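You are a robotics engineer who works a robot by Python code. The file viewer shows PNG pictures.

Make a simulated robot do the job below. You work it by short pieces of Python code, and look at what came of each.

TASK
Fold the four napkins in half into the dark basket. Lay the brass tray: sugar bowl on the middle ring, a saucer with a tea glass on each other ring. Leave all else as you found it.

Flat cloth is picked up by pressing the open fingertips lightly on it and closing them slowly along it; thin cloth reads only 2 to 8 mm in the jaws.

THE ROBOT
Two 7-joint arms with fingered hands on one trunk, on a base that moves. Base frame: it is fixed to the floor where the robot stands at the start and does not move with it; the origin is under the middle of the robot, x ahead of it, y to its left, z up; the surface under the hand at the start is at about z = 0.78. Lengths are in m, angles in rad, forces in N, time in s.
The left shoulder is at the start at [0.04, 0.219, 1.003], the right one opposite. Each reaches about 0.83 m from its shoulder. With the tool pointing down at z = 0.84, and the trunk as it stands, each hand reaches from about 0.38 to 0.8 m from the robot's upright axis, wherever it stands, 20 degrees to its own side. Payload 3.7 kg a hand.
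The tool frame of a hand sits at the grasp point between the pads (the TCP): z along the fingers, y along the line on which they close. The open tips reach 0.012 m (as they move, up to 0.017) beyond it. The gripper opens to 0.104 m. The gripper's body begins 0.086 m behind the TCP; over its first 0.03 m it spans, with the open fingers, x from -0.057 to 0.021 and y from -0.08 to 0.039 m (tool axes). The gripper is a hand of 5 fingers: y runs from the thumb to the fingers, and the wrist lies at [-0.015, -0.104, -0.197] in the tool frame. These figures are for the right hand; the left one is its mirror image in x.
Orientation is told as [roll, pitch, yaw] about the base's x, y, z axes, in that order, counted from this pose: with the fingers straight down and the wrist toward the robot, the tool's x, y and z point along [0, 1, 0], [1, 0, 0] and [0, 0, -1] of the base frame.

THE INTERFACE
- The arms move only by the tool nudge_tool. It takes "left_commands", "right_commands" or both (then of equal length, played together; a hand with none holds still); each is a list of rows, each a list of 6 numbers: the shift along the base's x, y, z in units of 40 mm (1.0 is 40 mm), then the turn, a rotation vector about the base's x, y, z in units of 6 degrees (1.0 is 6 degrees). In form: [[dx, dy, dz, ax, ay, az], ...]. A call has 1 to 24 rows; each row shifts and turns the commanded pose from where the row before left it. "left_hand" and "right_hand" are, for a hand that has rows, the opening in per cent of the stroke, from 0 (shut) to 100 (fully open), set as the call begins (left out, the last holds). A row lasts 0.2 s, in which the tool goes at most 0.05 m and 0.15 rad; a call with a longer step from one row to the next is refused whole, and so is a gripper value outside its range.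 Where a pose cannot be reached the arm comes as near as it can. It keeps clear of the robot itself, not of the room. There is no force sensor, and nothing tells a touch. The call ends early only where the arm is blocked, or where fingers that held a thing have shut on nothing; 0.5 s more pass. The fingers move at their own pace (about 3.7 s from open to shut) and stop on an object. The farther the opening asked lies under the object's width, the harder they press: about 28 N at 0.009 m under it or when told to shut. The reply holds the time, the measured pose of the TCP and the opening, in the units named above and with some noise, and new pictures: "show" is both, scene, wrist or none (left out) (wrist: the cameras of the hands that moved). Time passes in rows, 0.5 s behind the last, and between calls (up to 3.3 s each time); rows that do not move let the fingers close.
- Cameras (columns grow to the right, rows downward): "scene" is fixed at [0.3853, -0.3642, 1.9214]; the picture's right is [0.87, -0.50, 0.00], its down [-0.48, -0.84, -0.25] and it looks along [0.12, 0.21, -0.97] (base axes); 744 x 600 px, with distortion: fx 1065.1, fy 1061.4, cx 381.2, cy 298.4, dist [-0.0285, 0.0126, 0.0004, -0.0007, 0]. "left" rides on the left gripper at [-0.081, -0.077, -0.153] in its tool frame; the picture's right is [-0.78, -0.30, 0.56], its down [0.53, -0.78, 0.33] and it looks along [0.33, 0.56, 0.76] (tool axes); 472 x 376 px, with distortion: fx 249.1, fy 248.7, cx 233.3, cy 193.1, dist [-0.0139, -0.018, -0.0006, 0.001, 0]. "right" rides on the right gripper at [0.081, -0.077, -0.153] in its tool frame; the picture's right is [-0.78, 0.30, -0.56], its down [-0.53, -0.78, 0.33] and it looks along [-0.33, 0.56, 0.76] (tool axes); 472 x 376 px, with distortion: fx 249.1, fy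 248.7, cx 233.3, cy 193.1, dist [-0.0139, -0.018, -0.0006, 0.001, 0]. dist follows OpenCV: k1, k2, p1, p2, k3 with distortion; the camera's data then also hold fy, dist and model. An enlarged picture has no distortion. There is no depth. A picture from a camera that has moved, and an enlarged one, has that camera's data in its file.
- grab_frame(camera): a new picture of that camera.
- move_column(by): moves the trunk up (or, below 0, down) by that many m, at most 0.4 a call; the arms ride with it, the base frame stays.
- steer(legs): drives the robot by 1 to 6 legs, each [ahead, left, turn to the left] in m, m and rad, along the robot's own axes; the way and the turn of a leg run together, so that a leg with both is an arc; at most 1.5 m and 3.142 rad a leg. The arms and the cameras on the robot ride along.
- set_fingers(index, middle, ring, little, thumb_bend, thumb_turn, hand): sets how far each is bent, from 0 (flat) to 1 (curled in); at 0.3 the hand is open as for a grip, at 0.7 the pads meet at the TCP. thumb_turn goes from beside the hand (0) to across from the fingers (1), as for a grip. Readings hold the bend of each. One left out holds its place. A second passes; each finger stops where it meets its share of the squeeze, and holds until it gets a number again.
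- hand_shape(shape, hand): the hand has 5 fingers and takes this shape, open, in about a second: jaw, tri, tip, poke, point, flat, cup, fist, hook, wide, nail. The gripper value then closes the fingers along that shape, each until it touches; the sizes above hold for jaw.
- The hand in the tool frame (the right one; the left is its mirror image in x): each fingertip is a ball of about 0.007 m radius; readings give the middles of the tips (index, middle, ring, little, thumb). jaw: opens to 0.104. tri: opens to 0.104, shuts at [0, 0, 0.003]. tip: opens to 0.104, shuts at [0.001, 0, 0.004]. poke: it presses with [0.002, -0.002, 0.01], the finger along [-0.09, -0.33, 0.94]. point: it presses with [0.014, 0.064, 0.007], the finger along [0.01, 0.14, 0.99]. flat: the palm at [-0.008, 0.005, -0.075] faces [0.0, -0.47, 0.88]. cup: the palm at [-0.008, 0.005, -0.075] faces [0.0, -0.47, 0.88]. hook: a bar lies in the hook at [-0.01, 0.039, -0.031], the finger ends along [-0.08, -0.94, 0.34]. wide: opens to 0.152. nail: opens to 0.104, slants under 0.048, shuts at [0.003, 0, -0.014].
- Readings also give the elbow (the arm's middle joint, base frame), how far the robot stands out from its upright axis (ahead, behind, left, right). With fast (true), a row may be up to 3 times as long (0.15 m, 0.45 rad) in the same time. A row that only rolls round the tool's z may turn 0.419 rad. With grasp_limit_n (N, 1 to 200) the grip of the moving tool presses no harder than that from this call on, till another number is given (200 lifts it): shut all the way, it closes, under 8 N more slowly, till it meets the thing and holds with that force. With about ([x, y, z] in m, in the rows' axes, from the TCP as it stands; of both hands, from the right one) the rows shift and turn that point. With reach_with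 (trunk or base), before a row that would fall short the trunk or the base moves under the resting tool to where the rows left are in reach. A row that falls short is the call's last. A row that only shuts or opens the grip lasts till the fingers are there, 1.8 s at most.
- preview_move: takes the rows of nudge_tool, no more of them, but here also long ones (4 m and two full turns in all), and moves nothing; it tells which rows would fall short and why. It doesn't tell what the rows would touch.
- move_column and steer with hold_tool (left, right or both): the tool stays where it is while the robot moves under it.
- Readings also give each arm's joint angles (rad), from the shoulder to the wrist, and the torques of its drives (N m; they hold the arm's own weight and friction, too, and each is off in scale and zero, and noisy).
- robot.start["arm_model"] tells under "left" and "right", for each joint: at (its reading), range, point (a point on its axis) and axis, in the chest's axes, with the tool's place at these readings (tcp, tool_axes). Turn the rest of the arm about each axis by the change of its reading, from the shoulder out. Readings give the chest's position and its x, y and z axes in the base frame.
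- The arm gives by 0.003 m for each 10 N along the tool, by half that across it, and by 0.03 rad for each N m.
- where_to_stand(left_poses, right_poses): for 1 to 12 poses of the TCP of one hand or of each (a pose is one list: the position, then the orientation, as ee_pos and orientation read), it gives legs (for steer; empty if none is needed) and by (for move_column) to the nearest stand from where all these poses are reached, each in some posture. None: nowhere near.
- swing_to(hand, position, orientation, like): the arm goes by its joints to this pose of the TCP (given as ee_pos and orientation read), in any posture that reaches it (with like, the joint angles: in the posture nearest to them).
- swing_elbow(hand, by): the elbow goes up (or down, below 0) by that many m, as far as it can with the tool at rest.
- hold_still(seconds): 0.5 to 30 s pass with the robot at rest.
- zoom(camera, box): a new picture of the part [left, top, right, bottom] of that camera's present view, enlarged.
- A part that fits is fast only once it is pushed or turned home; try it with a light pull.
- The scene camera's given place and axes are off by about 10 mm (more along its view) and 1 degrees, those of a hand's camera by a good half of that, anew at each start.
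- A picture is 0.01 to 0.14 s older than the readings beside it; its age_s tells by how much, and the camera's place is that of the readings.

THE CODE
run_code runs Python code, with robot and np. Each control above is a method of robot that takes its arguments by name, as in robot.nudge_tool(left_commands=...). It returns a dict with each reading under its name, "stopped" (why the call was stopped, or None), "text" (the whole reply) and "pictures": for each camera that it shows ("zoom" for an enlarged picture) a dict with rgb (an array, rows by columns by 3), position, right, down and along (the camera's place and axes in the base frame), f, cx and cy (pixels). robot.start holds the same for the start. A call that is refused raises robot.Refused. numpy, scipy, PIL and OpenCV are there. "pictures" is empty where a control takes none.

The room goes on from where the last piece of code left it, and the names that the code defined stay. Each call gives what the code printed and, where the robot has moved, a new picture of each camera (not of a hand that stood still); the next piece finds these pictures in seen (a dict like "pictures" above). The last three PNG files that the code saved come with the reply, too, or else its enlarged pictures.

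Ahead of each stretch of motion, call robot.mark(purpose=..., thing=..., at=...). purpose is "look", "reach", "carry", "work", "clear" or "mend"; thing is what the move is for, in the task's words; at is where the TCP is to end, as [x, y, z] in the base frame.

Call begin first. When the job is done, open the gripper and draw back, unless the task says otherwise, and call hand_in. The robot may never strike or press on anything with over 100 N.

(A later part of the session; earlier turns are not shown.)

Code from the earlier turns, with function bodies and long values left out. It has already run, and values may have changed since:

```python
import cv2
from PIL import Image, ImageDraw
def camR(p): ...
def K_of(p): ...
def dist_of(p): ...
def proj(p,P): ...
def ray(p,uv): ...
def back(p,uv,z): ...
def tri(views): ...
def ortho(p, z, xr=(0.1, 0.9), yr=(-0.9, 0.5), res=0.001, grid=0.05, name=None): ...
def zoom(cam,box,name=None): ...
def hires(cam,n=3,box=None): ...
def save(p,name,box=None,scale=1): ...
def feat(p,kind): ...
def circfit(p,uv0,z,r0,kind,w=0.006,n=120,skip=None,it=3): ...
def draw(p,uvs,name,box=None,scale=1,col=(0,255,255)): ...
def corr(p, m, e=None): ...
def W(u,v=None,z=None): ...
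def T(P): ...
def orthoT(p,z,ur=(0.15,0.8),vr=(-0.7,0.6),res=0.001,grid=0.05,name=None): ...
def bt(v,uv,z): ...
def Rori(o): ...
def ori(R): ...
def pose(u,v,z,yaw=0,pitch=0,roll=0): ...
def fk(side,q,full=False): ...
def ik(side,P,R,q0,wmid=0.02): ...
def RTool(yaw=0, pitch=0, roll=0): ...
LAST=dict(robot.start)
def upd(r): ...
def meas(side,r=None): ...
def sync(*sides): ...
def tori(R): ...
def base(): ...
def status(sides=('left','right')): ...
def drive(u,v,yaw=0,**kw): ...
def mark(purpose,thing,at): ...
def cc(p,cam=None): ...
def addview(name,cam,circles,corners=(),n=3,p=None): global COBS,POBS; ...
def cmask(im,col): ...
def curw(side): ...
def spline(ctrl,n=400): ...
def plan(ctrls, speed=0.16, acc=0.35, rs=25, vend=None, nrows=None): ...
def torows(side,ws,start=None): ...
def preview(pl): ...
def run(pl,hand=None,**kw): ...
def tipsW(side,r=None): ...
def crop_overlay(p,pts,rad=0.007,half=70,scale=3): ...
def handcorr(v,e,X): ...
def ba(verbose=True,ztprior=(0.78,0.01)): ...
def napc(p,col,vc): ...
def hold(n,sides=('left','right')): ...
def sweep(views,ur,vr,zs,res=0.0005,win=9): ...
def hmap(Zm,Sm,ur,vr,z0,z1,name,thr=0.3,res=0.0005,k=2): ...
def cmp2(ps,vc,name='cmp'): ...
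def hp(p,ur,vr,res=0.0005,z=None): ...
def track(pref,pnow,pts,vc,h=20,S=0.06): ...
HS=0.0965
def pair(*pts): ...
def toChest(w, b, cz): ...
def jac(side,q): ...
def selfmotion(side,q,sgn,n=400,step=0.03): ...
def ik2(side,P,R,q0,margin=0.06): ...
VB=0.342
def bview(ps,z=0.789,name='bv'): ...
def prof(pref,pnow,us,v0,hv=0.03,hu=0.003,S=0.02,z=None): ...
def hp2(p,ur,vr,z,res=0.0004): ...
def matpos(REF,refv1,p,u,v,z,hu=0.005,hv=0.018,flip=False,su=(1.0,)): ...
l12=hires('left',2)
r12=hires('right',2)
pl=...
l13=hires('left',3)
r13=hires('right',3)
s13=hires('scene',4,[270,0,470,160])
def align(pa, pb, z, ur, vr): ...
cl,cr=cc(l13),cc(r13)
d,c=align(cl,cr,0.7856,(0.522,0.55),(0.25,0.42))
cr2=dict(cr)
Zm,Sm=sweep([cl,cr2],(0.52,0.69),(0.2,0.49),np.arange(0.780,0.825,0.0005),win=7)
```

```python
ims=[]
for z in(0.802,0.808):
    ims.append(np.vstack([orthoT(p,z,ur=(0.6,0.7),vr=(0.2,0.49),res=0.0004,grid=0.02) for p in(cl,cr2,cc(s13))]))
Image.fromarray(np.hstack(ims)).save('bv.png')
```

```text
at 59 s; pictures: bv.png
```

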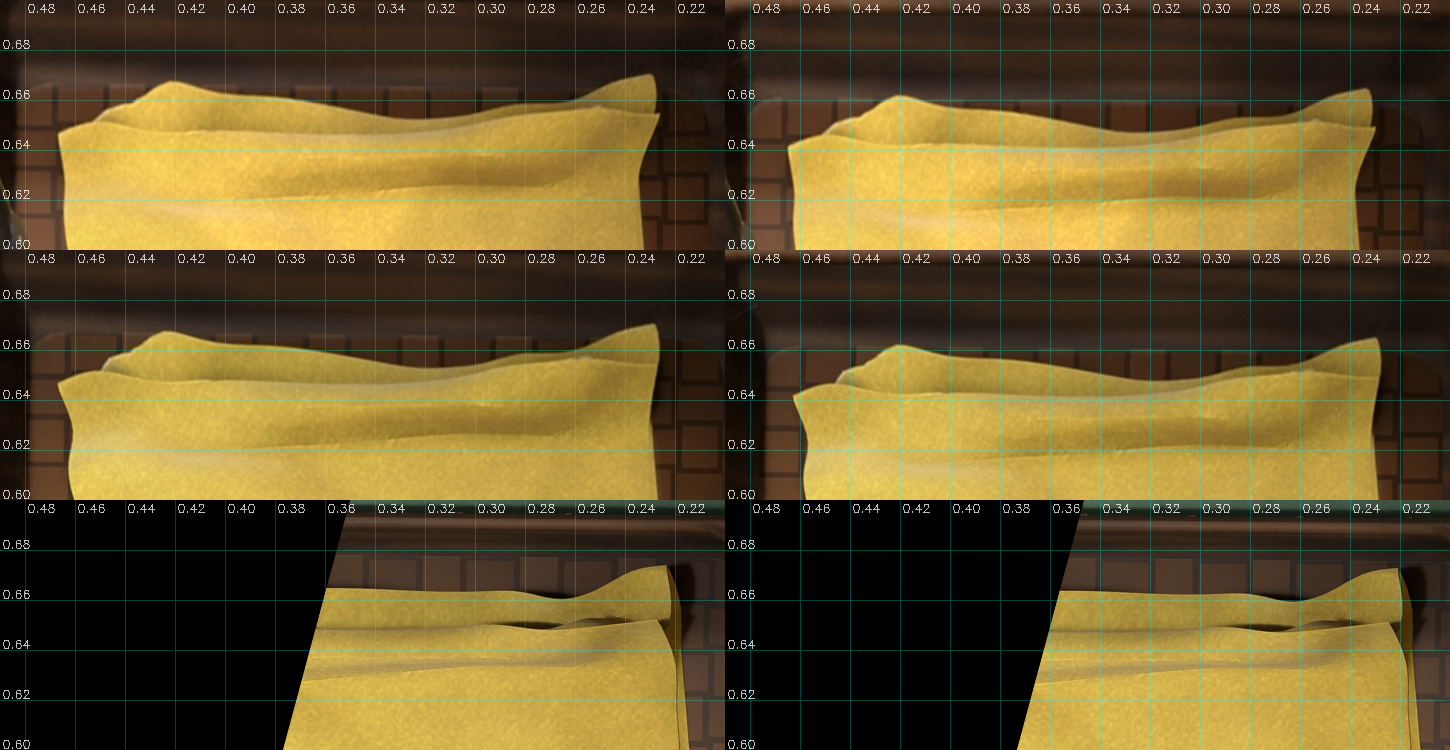

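```python
mark('mend','yellow napkin',(0.644,0.44,0.802))
pl=plan({'left':[(0.60,0.442,0.87,0,5,-8),(0.642,0.441,0.845,0,6,-8),(0.643,0.441,0.8035,0,6,-8)],'right':[(0.60,0.245,0.87,0,5,8),(0.645,0.249,0.845,0,6,8),(0.646,0.249,0.803,0,6,8)]},speed=0.13,vend=(0.03,0.012))
preview(pl); r=run(pl); status()
zoom('left',[180,190,300,290],'z1'); zoom('right',[180,190,300,290],'z2')
```

```text
preview rows 11 : every row is in reach
left fingertips at the last pose, as now bent (base frame): [[0.751, 0.259, 0.8], [0.73, 0.281, 0.846], [0.73, 0.299, 0.853], [0.731, 0.311, 0.857], [0.714, 0.269, 0.797]]
right fingertips at the last pose, as now bent (base frame): [[0.705, 0.074, 0.799], [0.676, 0.067, 0.846], [0.668, 0.05, 0.851], [0.663, 0.038, 0.856], [0.669, 0.084, 0.796]]
t 61.4 stopped None base [-0.0038  0.3793 16.097 ] chest z 1.0009
  left [0.643  0.4395 0.8015] ypr [-0.3  5.6 -8.4] open 0.0246 meas-cmd mm [-0.  -1.5 -2. ] 
     q [1.508, -0.017, -1.51, 0.979, 1.035, -0.955, 0.897] tau [19.51, -0.54, 4.65, 0.46, -0.21, 0.54, -0.02] elbow [0.28 0.66 0.98]
  right [0.6453 0.2485 0.8014] ypr [-0.3  5.5  8.4] open 0.022 meas-cmd mm [-0.7 -0.5 -1.6] 
     q [-0.904, 2.375, 0.52, 1.723, 1.107, -0.581, 1.578] tau [17.99, 3.25, 5.31, -3.45, -0.46, 0.28, 0.05] elbow [0.34 0.03 1.13]
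at 61 s; pictures: scene, right, left, z1.png, z2.png
```

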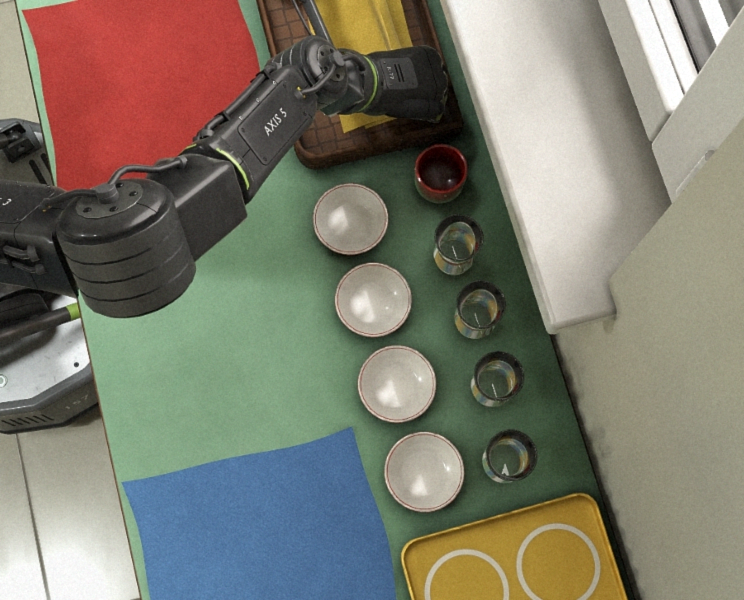

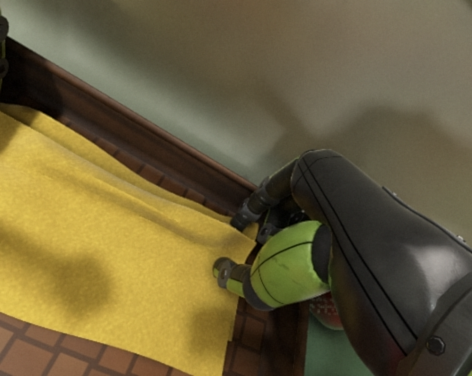

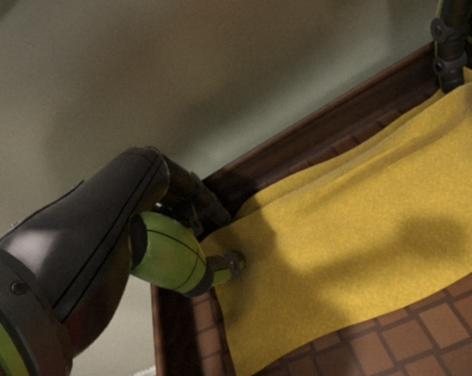

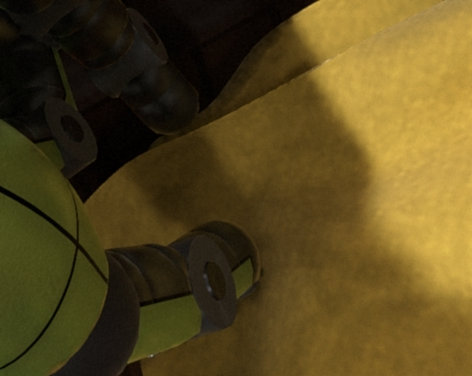

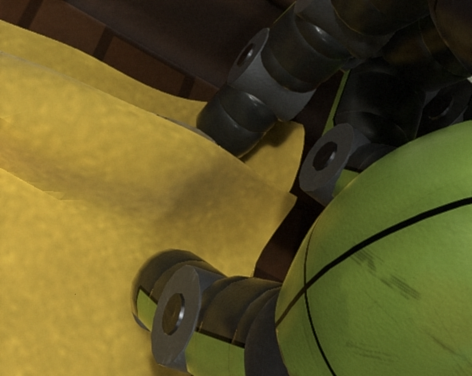

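```python
r=run(hold(4),hand=0); status(); print(LAST['left_fingertips'],LAST['right_fingertips'],sep='\n')
zoom('left',[180,190,300,290],'z1'); zoom('right',[180,190,300,290],'z2')
```

```text
t 64.3 stopped None base [-0.0038  0.3793 16.097 ] chest z 1.0009
  left [0.6429 0.4398 0.8027] ypr [-0.3  5.5 -8.4] open 0.0 meas-cmd mm [-0.1 -1.2 -0.8] 
     q [1.508, -0.019, -1.51, 0.977, 1.037, -0.956, 0.895] tau [17.36, -1.21, 3.8, 1.18, -0.08, 0.29, 0.02] elbow [0.28 0.66 0.98]
  right [0.6453 0.2484 0.8013] ypr [-0.3  5.5  8.4] open 0.0 meas-cmd mm [-0.7 -0.6 -1.7] 
     q [-0.904, 2.377, 0.52, 1.723, 1.108, -0.581, 1.576] tau [18.51, 3.2, 5.31, -3.21, -0.48, 0.25, 0.09] elbow [0.34 0.03 1.13]
[[-0.0011, 0.0045, 0.0048], [0.0092, -0.0019, -0.058], [0.0254, -0.0064, -0.0647], [0.0373, -0.0059, -0.0702], [-0.0005, -0.0079, 0.004]]
[[0.0021, 0.0047, 0.0043], [-0.0083, -0.0016, -0.0595], [-0.0248, -0.0052, -0.0646], [-0.0367, -0.0061, -0.0698], [0.0, -0.0084, 0.0038]]
at 64 s; pictures: scene, right, left, z1.png, z2.png
```

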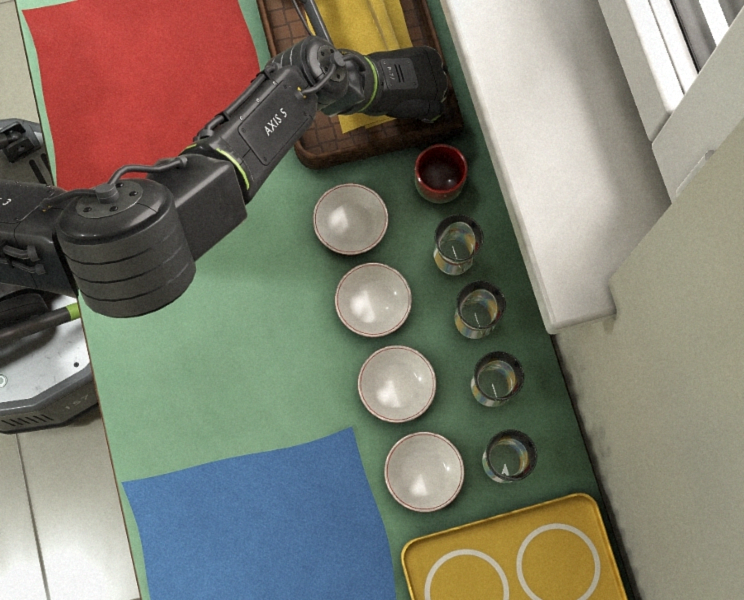

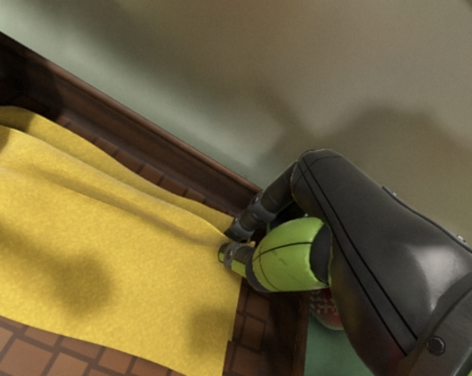

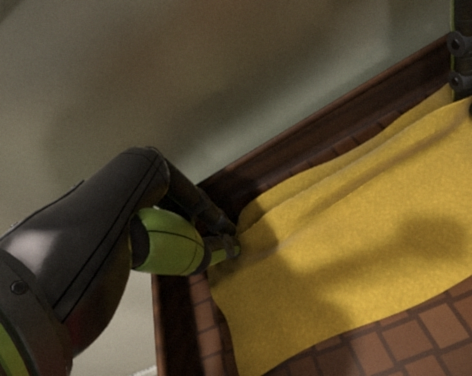

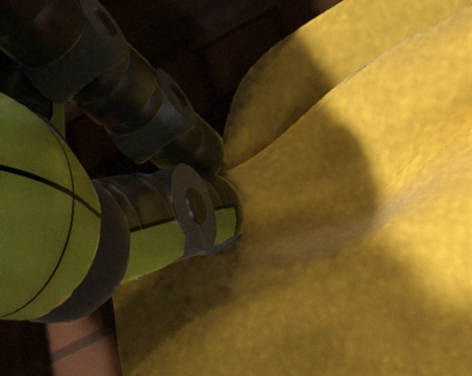

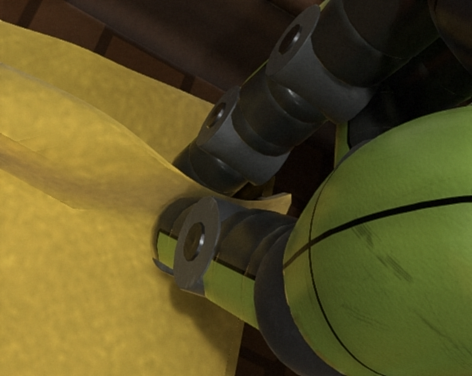

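```python
pl=plan({'left':[(0.635,0.441,0.832,0,6,-8)],'right':[(0.638,0.249,0.832,0,6,8)]},speed=0.05)
r=run(pl); status(); print(LAST['left_fingertips'],LAST['right_fingertips'],sep='\n')
save(hires('left',2),'l14'); save(hires('right',2),'r14')
```

```text
t 65.6 stopped None base [-0.0039  0.3793 16.097 ] chest z 1.0009
  left [0.6355 0.4399 0.8307] ypr [-0.3  5.6 -8.4] open 0.0 meas-cmd mm [ 0.5 -1.1 -1.3] 
     q [1.55, 0.005, -1.48, 1.037, 1.051, -1.016, 0.908] tau [18.75, 0.07, 4.56, 1.06, -0.32, 0.59, 0.04] elbow [0.28 0.67 1.  ]
  right [0.6373 0.2484 0.8306] ypr [-0.3  5.5  8.4] open 0.0 meas-cmd mm [-0.7 -0.6 -1.4] 
     q [-0.815, 2.368, 0.51, 1.759, 1.197, -0.614, 1.508] tau [17.42, 3.72, 5.62, -3.67, -0.39, 0.29, 0.0] elbow [0.33 0.02 1.15]
[[-0.0011, 0.0045, 0.0048], [0.0092, -0.0017, -0.0584], [0.0258, -0.0042, -0.0642], [0.0373, -0.0059, -0.0702], [-0.0005, -0.0079, 0.004]]
[[0.0021, 0.0047, 0.0043], [-0.0083, -0.0016, -0.0595], [-0.0245, -0.0036, -0.0657], [-0.0367, -0.0061, -0.0698], [0.0, -0.0084, 0.0038]]
at 66 s; pictures: scene, right, left, l14.png, r14.png
```

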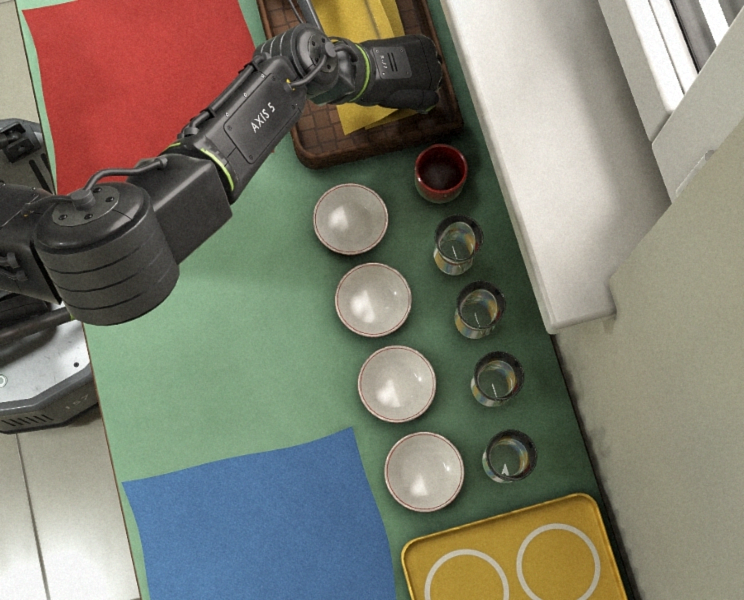

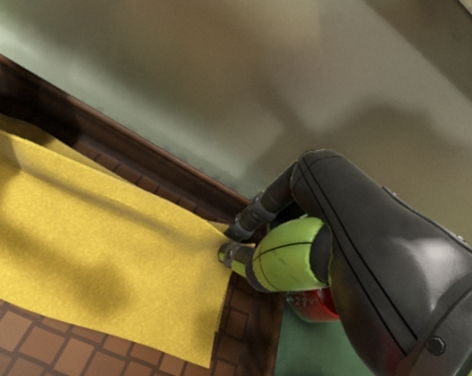

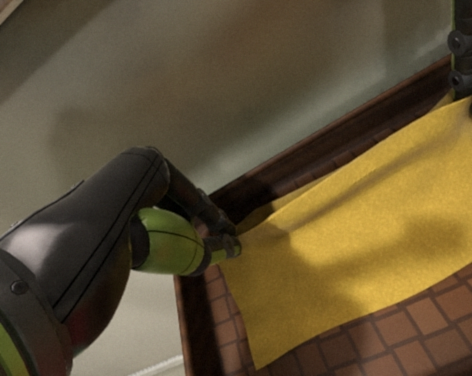

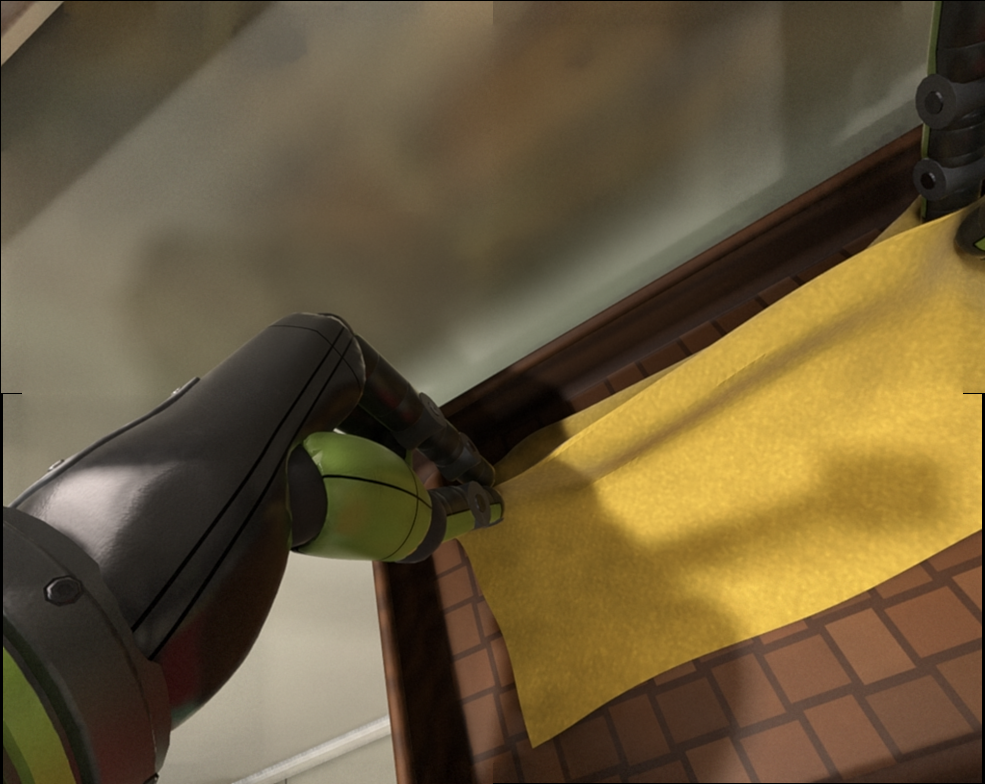

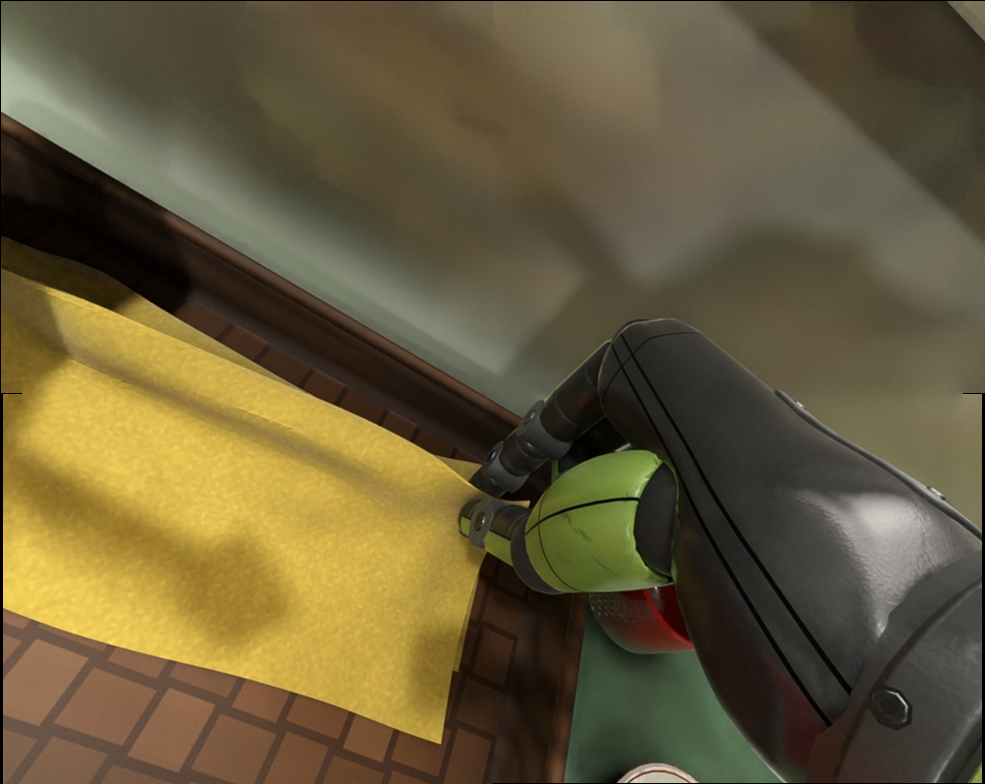

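```python
HS=0.096; VB=0.345
pl=plan(pair((0.60,VB,0.885,6),(0.555,VB,0.96,3),(0.50,VB,0.972,0)),speed=0.09,acc=0.15)
preview(pl); r=run(pl); status()
l15=hires('left',2); r15=hires('right',2); s15=hires('scene',4,[230,0,470,180]); save(l15,'l15'); save(r15,'r15'); save(s15,'s15')
```

```text
preview rows 15 : every row is in reach
left fingertips at the last pose, as now bent (base frame): [[0.599, 0.297, 0.967], [0.597, 0.317, 1.027], [0.599, 0.334, 1.031], [0.601, 0.347, 1.034], [0.587, 0.301, 0.966]]
right fingertips at the last pose, as now bent (base frame): [[0.551, 0.116, 0.966], [0.54, 0.1, 1.027], [0.534, 0.083, 1.032], [0.529, 0.071, 1.034], [0.538, 0.117, 0.967]]
t 69.1 stopped None base [-0.0038  0.3793 16.097 ] chest z 1.0019
  left [0.5005 0.4396 0.9705] ypr [ 0.1 -0.2 -8.2] open 0.0 meas-cmd mm [ 0.5 -1.4 -1.5] 
     q [1.803, 0.201, -1.337, 1.536, 1.281, -1.44, 1.127] tau [16.04, 0.11, 5.4, -0.85, -0.53, 0.36, 0.07] elbow [0.25 0.73 1.08]
  right [0.4995 0.2482 0.9703] ypr [-0.2 -0.5  8.3] open 0.0 meas-cmd mm [-0.5 -0.8 -1.7] 
     q [-0.262, 2.257, 0.538, 2.08, 1.686, -1.009, 1.267] tau [11.57, 5.49, 4.98, -4.67, -0.5, 0.37, 0.04] elbow [ 0.23 -0.03  1.2 ]
at 71 s; pictures: scene, right, left, l15.png, r15.png, s15.png
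```

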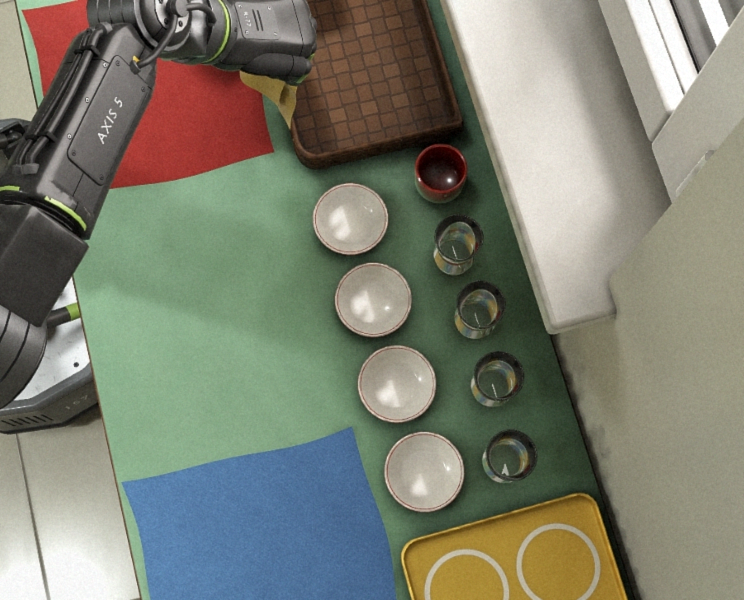

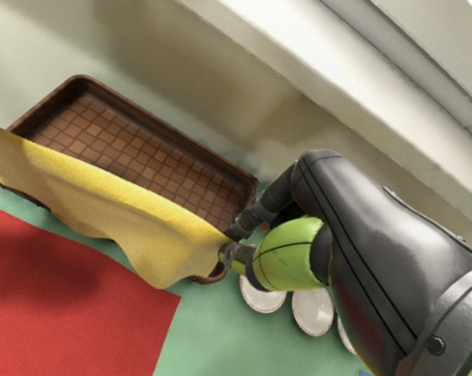

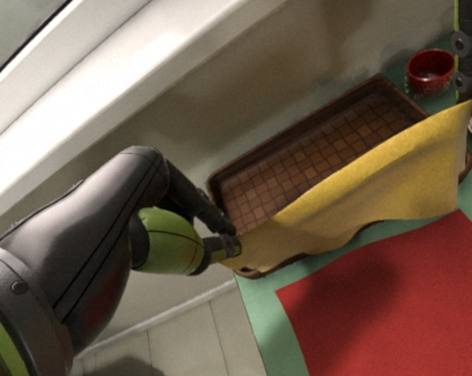

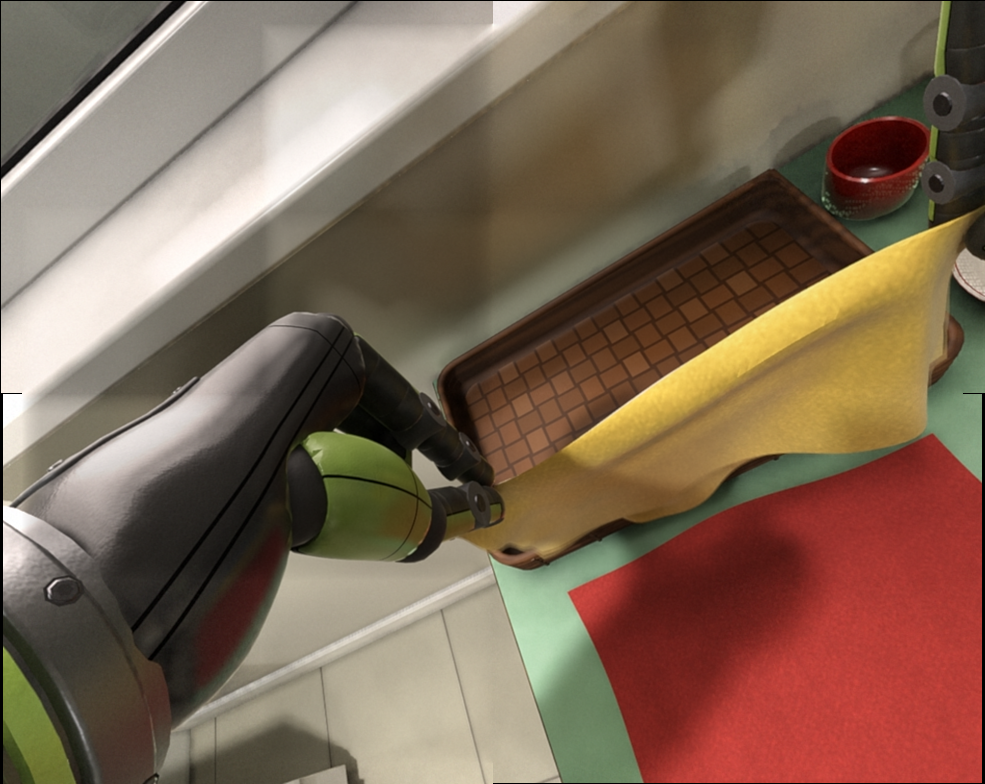

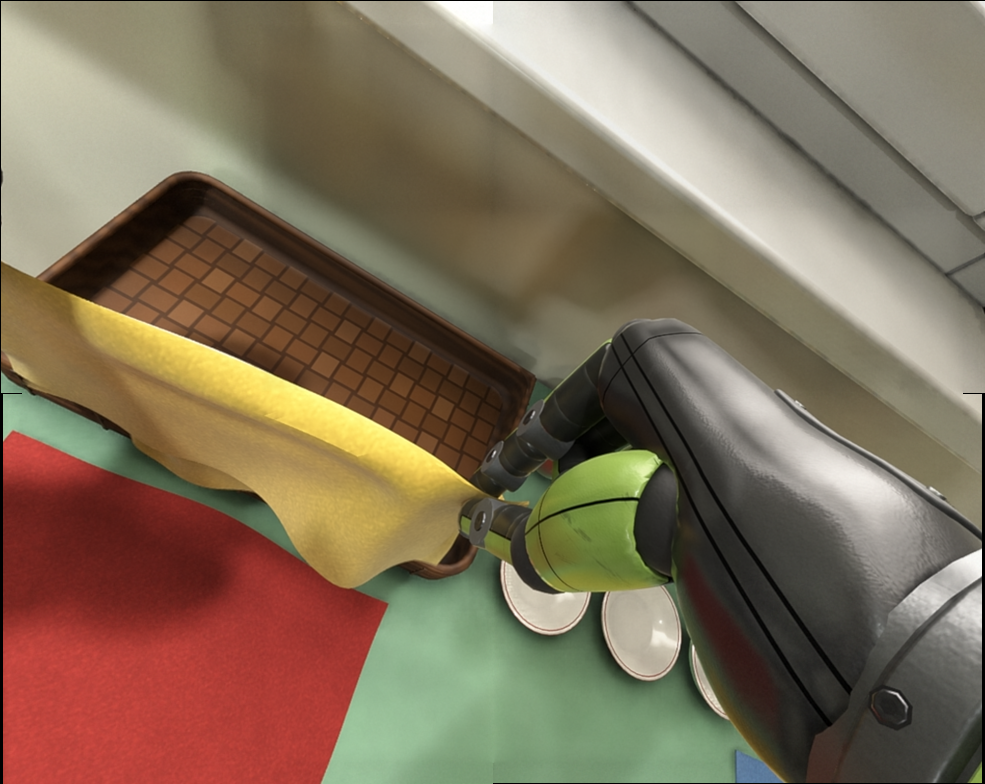

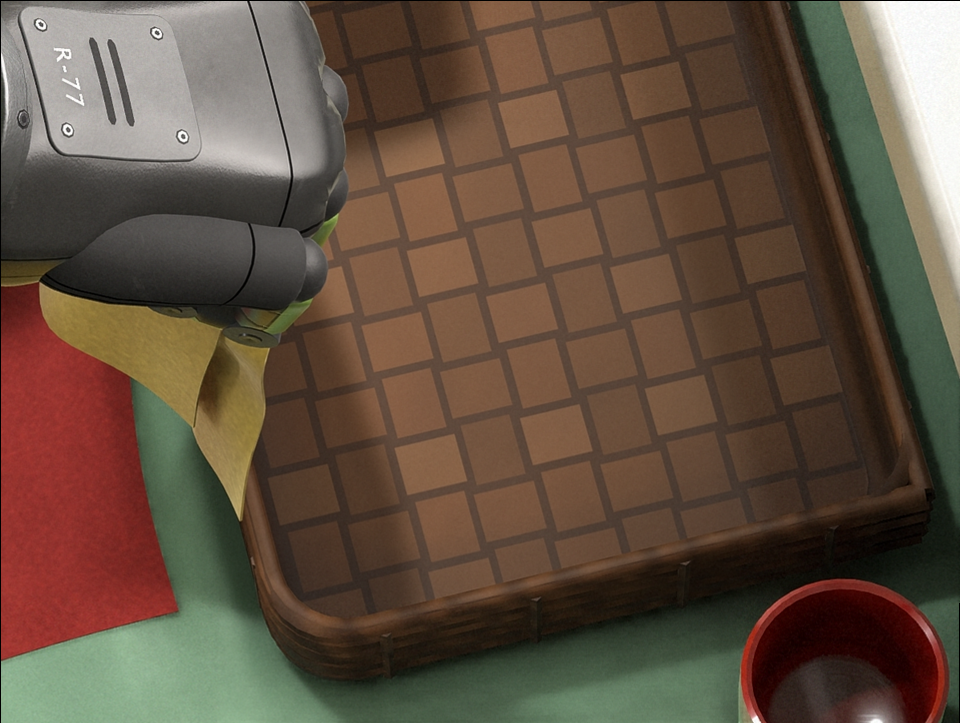

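```python
HS=0.102
pl=plan(pair((0.485,VB,0.972,0)),speed=0.04)
r=run(pl); status()
l15=hires('left',3); r15=hires('right',3); s15=hires('scene',4,[200,0,400,160]); save(l15,'l15'); save(r15,'r15'); save(s15,'s15')
```

```text
t 71.7 stopped None base [-0.0038  0.3793 16.097 ] chest z 1.0018
  left [0.4853 0.4447 0.9704] ypr [ 0.1 -0.2 -8.3] open 0.0 meas-cmd mm [ 0.3 -2.3 -1.6] 
     q [1.819, 0.243, -1.349, 1.611, 1.3, -1.44, 1.166] tau [15.93, 1.97, 5.2, -2.07, -0.81, -0.51, -0.16] elbow [0.25 0.74 1.08]
  right [0.4842 0.2432 0.9702] ypr [-0.2 -0.5  8.4] open 0.0 meas-cmd mm [-0.8  0.2 -1.8] 
     q [-0.209, 2.225, 0.52, 2.135, 1.681, -1.033, 1.281] tau [10.52, 4.88, 3.68, -5.05, -0.89, -0.37, -0.03] elbow [ 0.22 -0.04  1.2 ]
at 73 s; pictures: scene, right, left, l15.png, r15.png, s15.png
```

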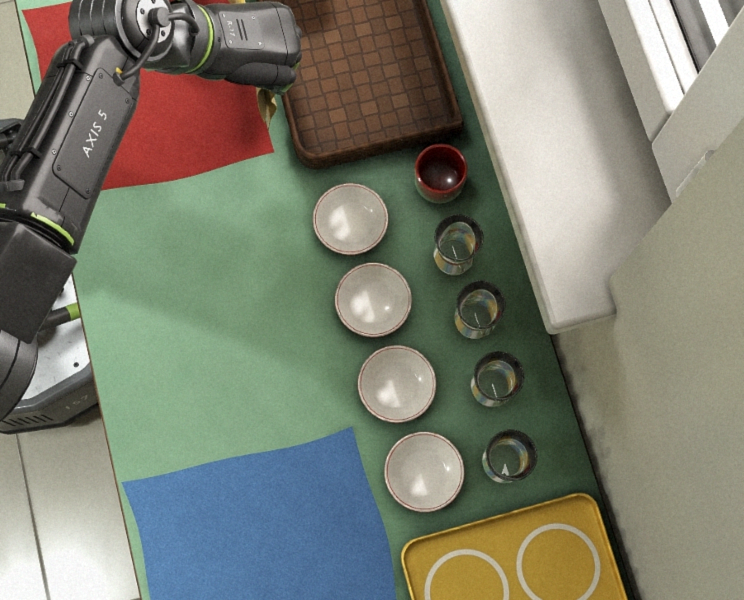

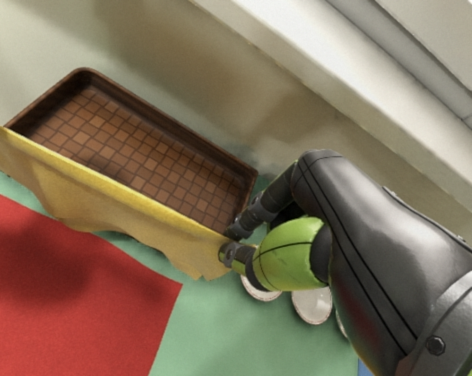

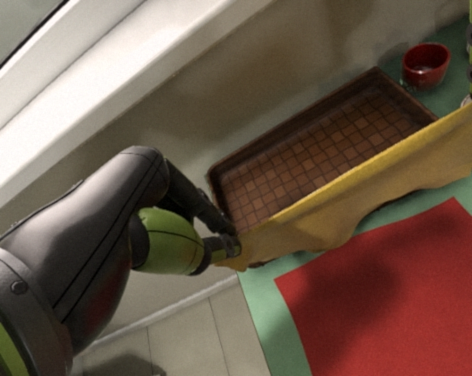

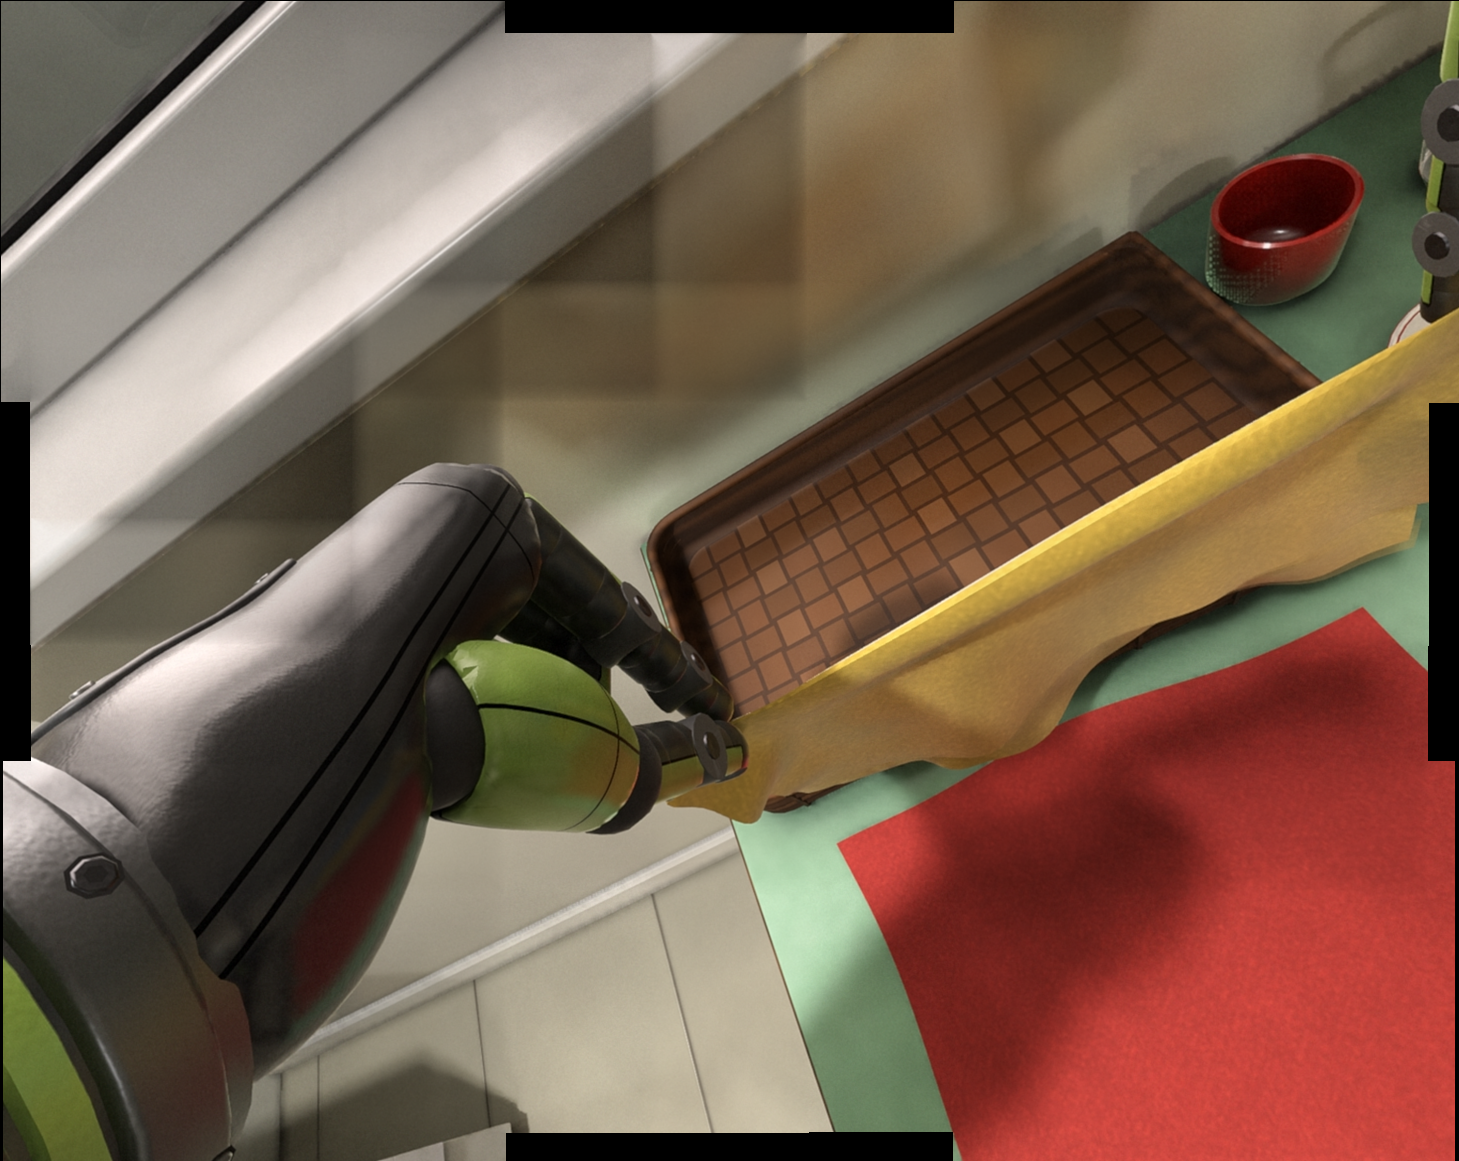

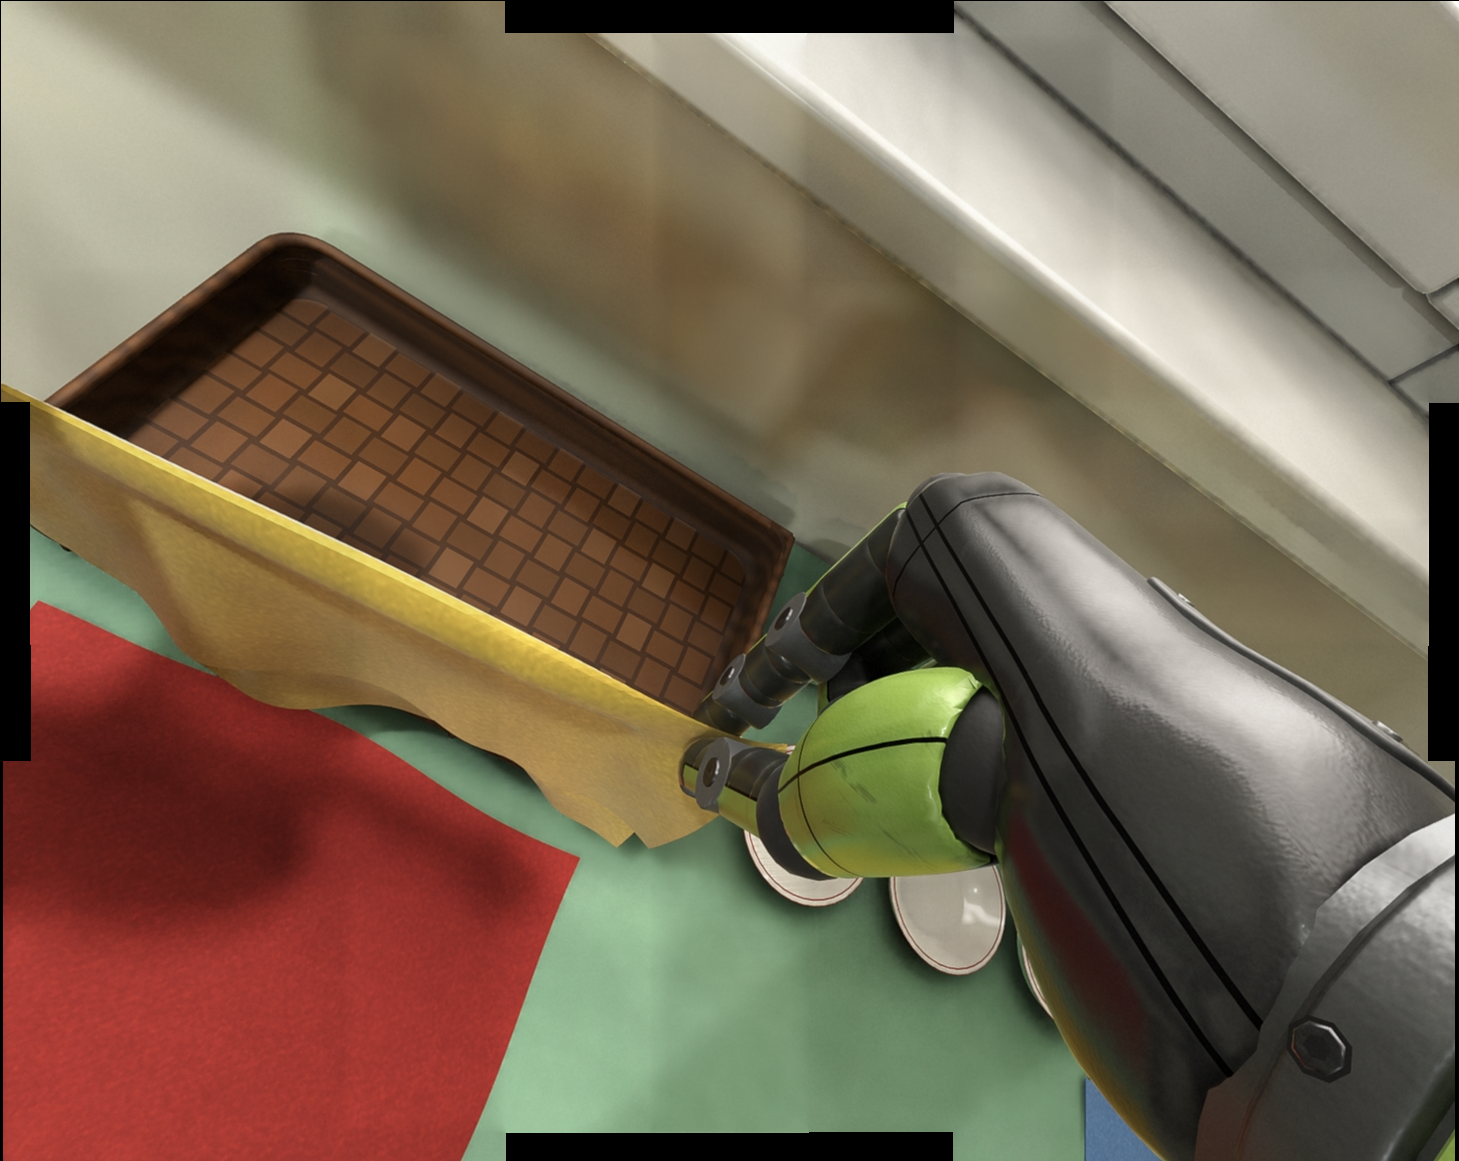

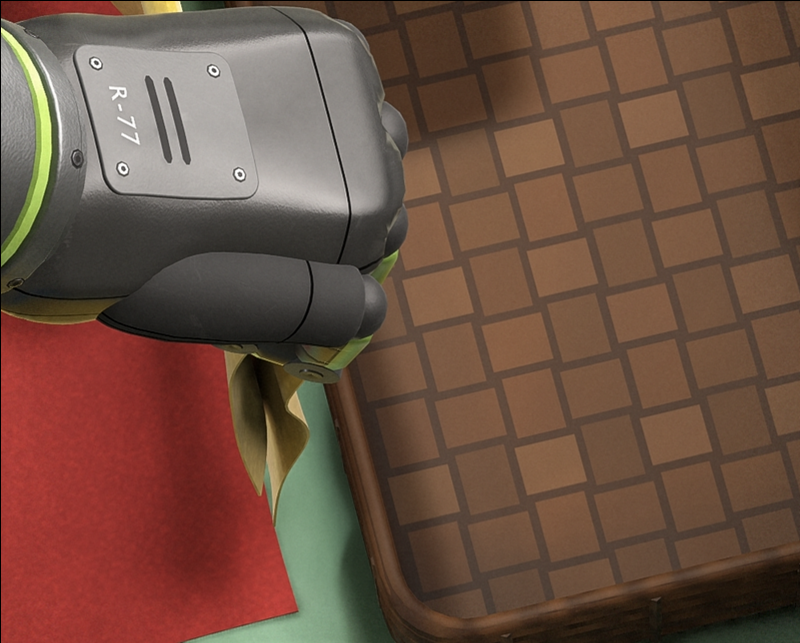

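```python
cl,cr,cs=cc(l15),cc(r15),cc(s15)
for n,v in{'nearR':[(cr,(648,848)),(cs,(262,495))],'farR':[(cr,(618,847)),(cs,(276,528)),(cl,(1410,543))],'bulge':[(cr,(290,708)),(cl,(1010,755))]}.items():
    X,res=tri(v); print(n,T(X),np.round(res,4))
def vview(p,u,zr=(0.78,0.99),vr=(0.18,0.52),res=0.0005):
    zs=np.arange(zr[1],zr[0],-res); ys=np.arange(vr[1],vr[0],-res); Zg,Y=np.meshgrid(zs,ys,indexing='ij')
    uv=proj(p,W(np.stack([np.full(Y.size,u),Y.ravel(),Zg.ravel()],1))).astype(np.float32)
    im=cv2.remap(p['rgb'],uv[:,0].reshape(Y.shape),uv[:,1].reshape(Y.shape),cv2.INTER_LINEAR).copy()
    for z in np.arange(np.ceil(zr[0]/0.02)*0.02,zr[1],0.02):
        r=int((zr[1]-z)/res); cv2.line(im,(0,r),(im.shape[1],r),(0,160,160),1); cv2.putText(im,f'{z:.2f}',(2,r-2),0,0.4,(255,255,255),1)
    return im
Image.fromarray(np.hstack([vview(cl,0.482),vview(cr,0.482)])).save('vv.png')
zoom('left',[205,215,345,295],'z1')
```

```text
nearR [0.4753 0.2203 0.8659] [0.0003 0.0003]
farR [0.4775 0.2228 0.8384] [0.0015 0.0005 0.0014]
bulge [0.4891 0.3755 0.7585] [0.0009 0.0009]
at 73 s; pictures: vv.png, z1.png
```

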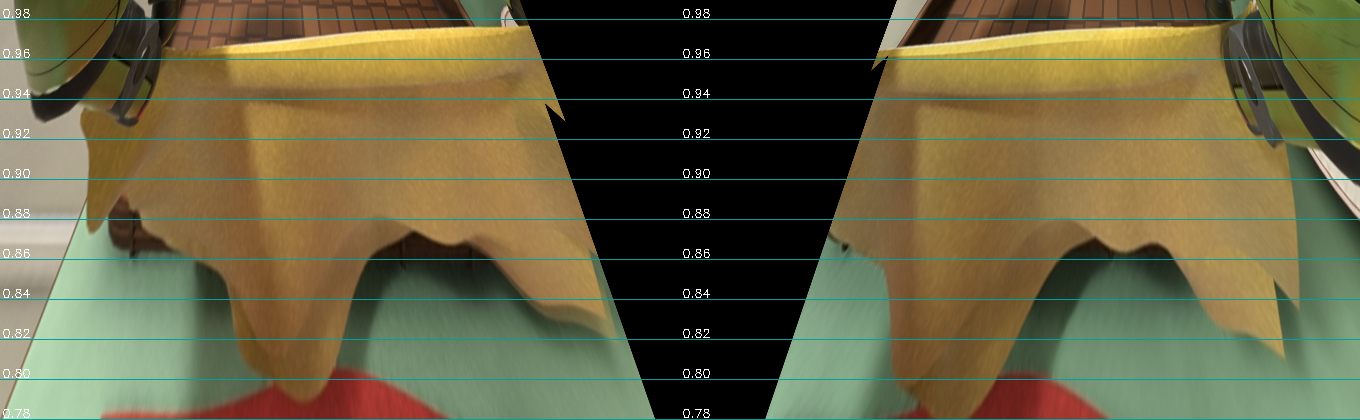

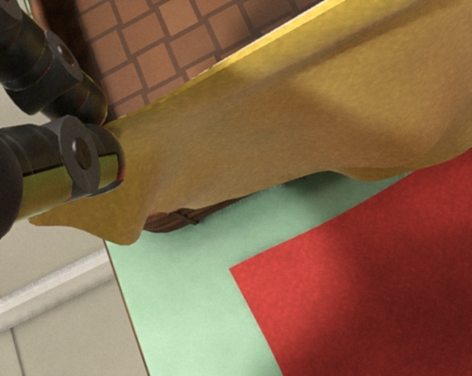

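```python
mark('mend','yellow napkin',(0.652,0.445,0.806))
HS=0.0995
pl=plan(pair((0.452,VB,0.965,0),(0.46,VB,0.925,0),(0.53,VB,0.895,0),(0.60,VB,0.845,0),(0.652,VB,0.807,2)),speed=0.09,acc=0.15,vend=(0.05,0.08))
n=len(pl['left']); pl['left'][:,2]+=0.008*np.clip(np.minimum(np.arange(1,n+1),np.arange(n)[::-1])/5,0,1)
preview(pl); r=run(pl); status()
l16=hires('left',2); r16=hires('right',2); save(l16,'l16'); save(r16,'r16'); bview([l16,r16])
```

```text
preview rows 22 : every row is in reach
left fingertips at the last pose, as now bent (base frame): [[0.747, 0.262, 0.802], [0.743, 0.283, 0.863], [0.745, 0.3, 0.866], [0.747, 0.312, 0.869], [0.735, 0.267, 0.801]]
right fingertips at the last pose, as now bent (base frame): [[0.698, 0.074, 0.802], [0.685, 0.058, 0.863], [0.678, 0.042, 0.867], [0.673, 0.03, 0.869], [0.686, 0.075, 0.802]]
t 77.5 stopped None base [-0.0039  0.3793 16.097 ] chest z 1.0008
  left [0.6526 0.4427 0.8051] ypr [-0.2  1.7 -7.9] open 0.0 meas-cmd mm [ 0.6 -1.8 -1.9] 
     q [1.522, -0.098, -1.471, 0.792, 1.138, -0.991, 0.742] tau [19.42, 0.72, 3.7, 0.73, -0.52, 0.46, 0.03] elbow [0.29 0.64 0.99]
  right [0.6511 0.2448 0.8052] ypr [-0.1  1.4  8.1] open 0.0 meas-cmd mm [-0.9 -0.7 -1.8] 
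     q [-0.901, 2.409, 0.513, 1.637, 1.367, -0.564, 1.349] tau [19.75, 2.61, 4.41, -4.09, -0.38, 0.13, -0.02] elbow [0.34 0.04 1.14]
at 78 s; pictures: scene, right, left, l16.png, r16.png, bv.png
```

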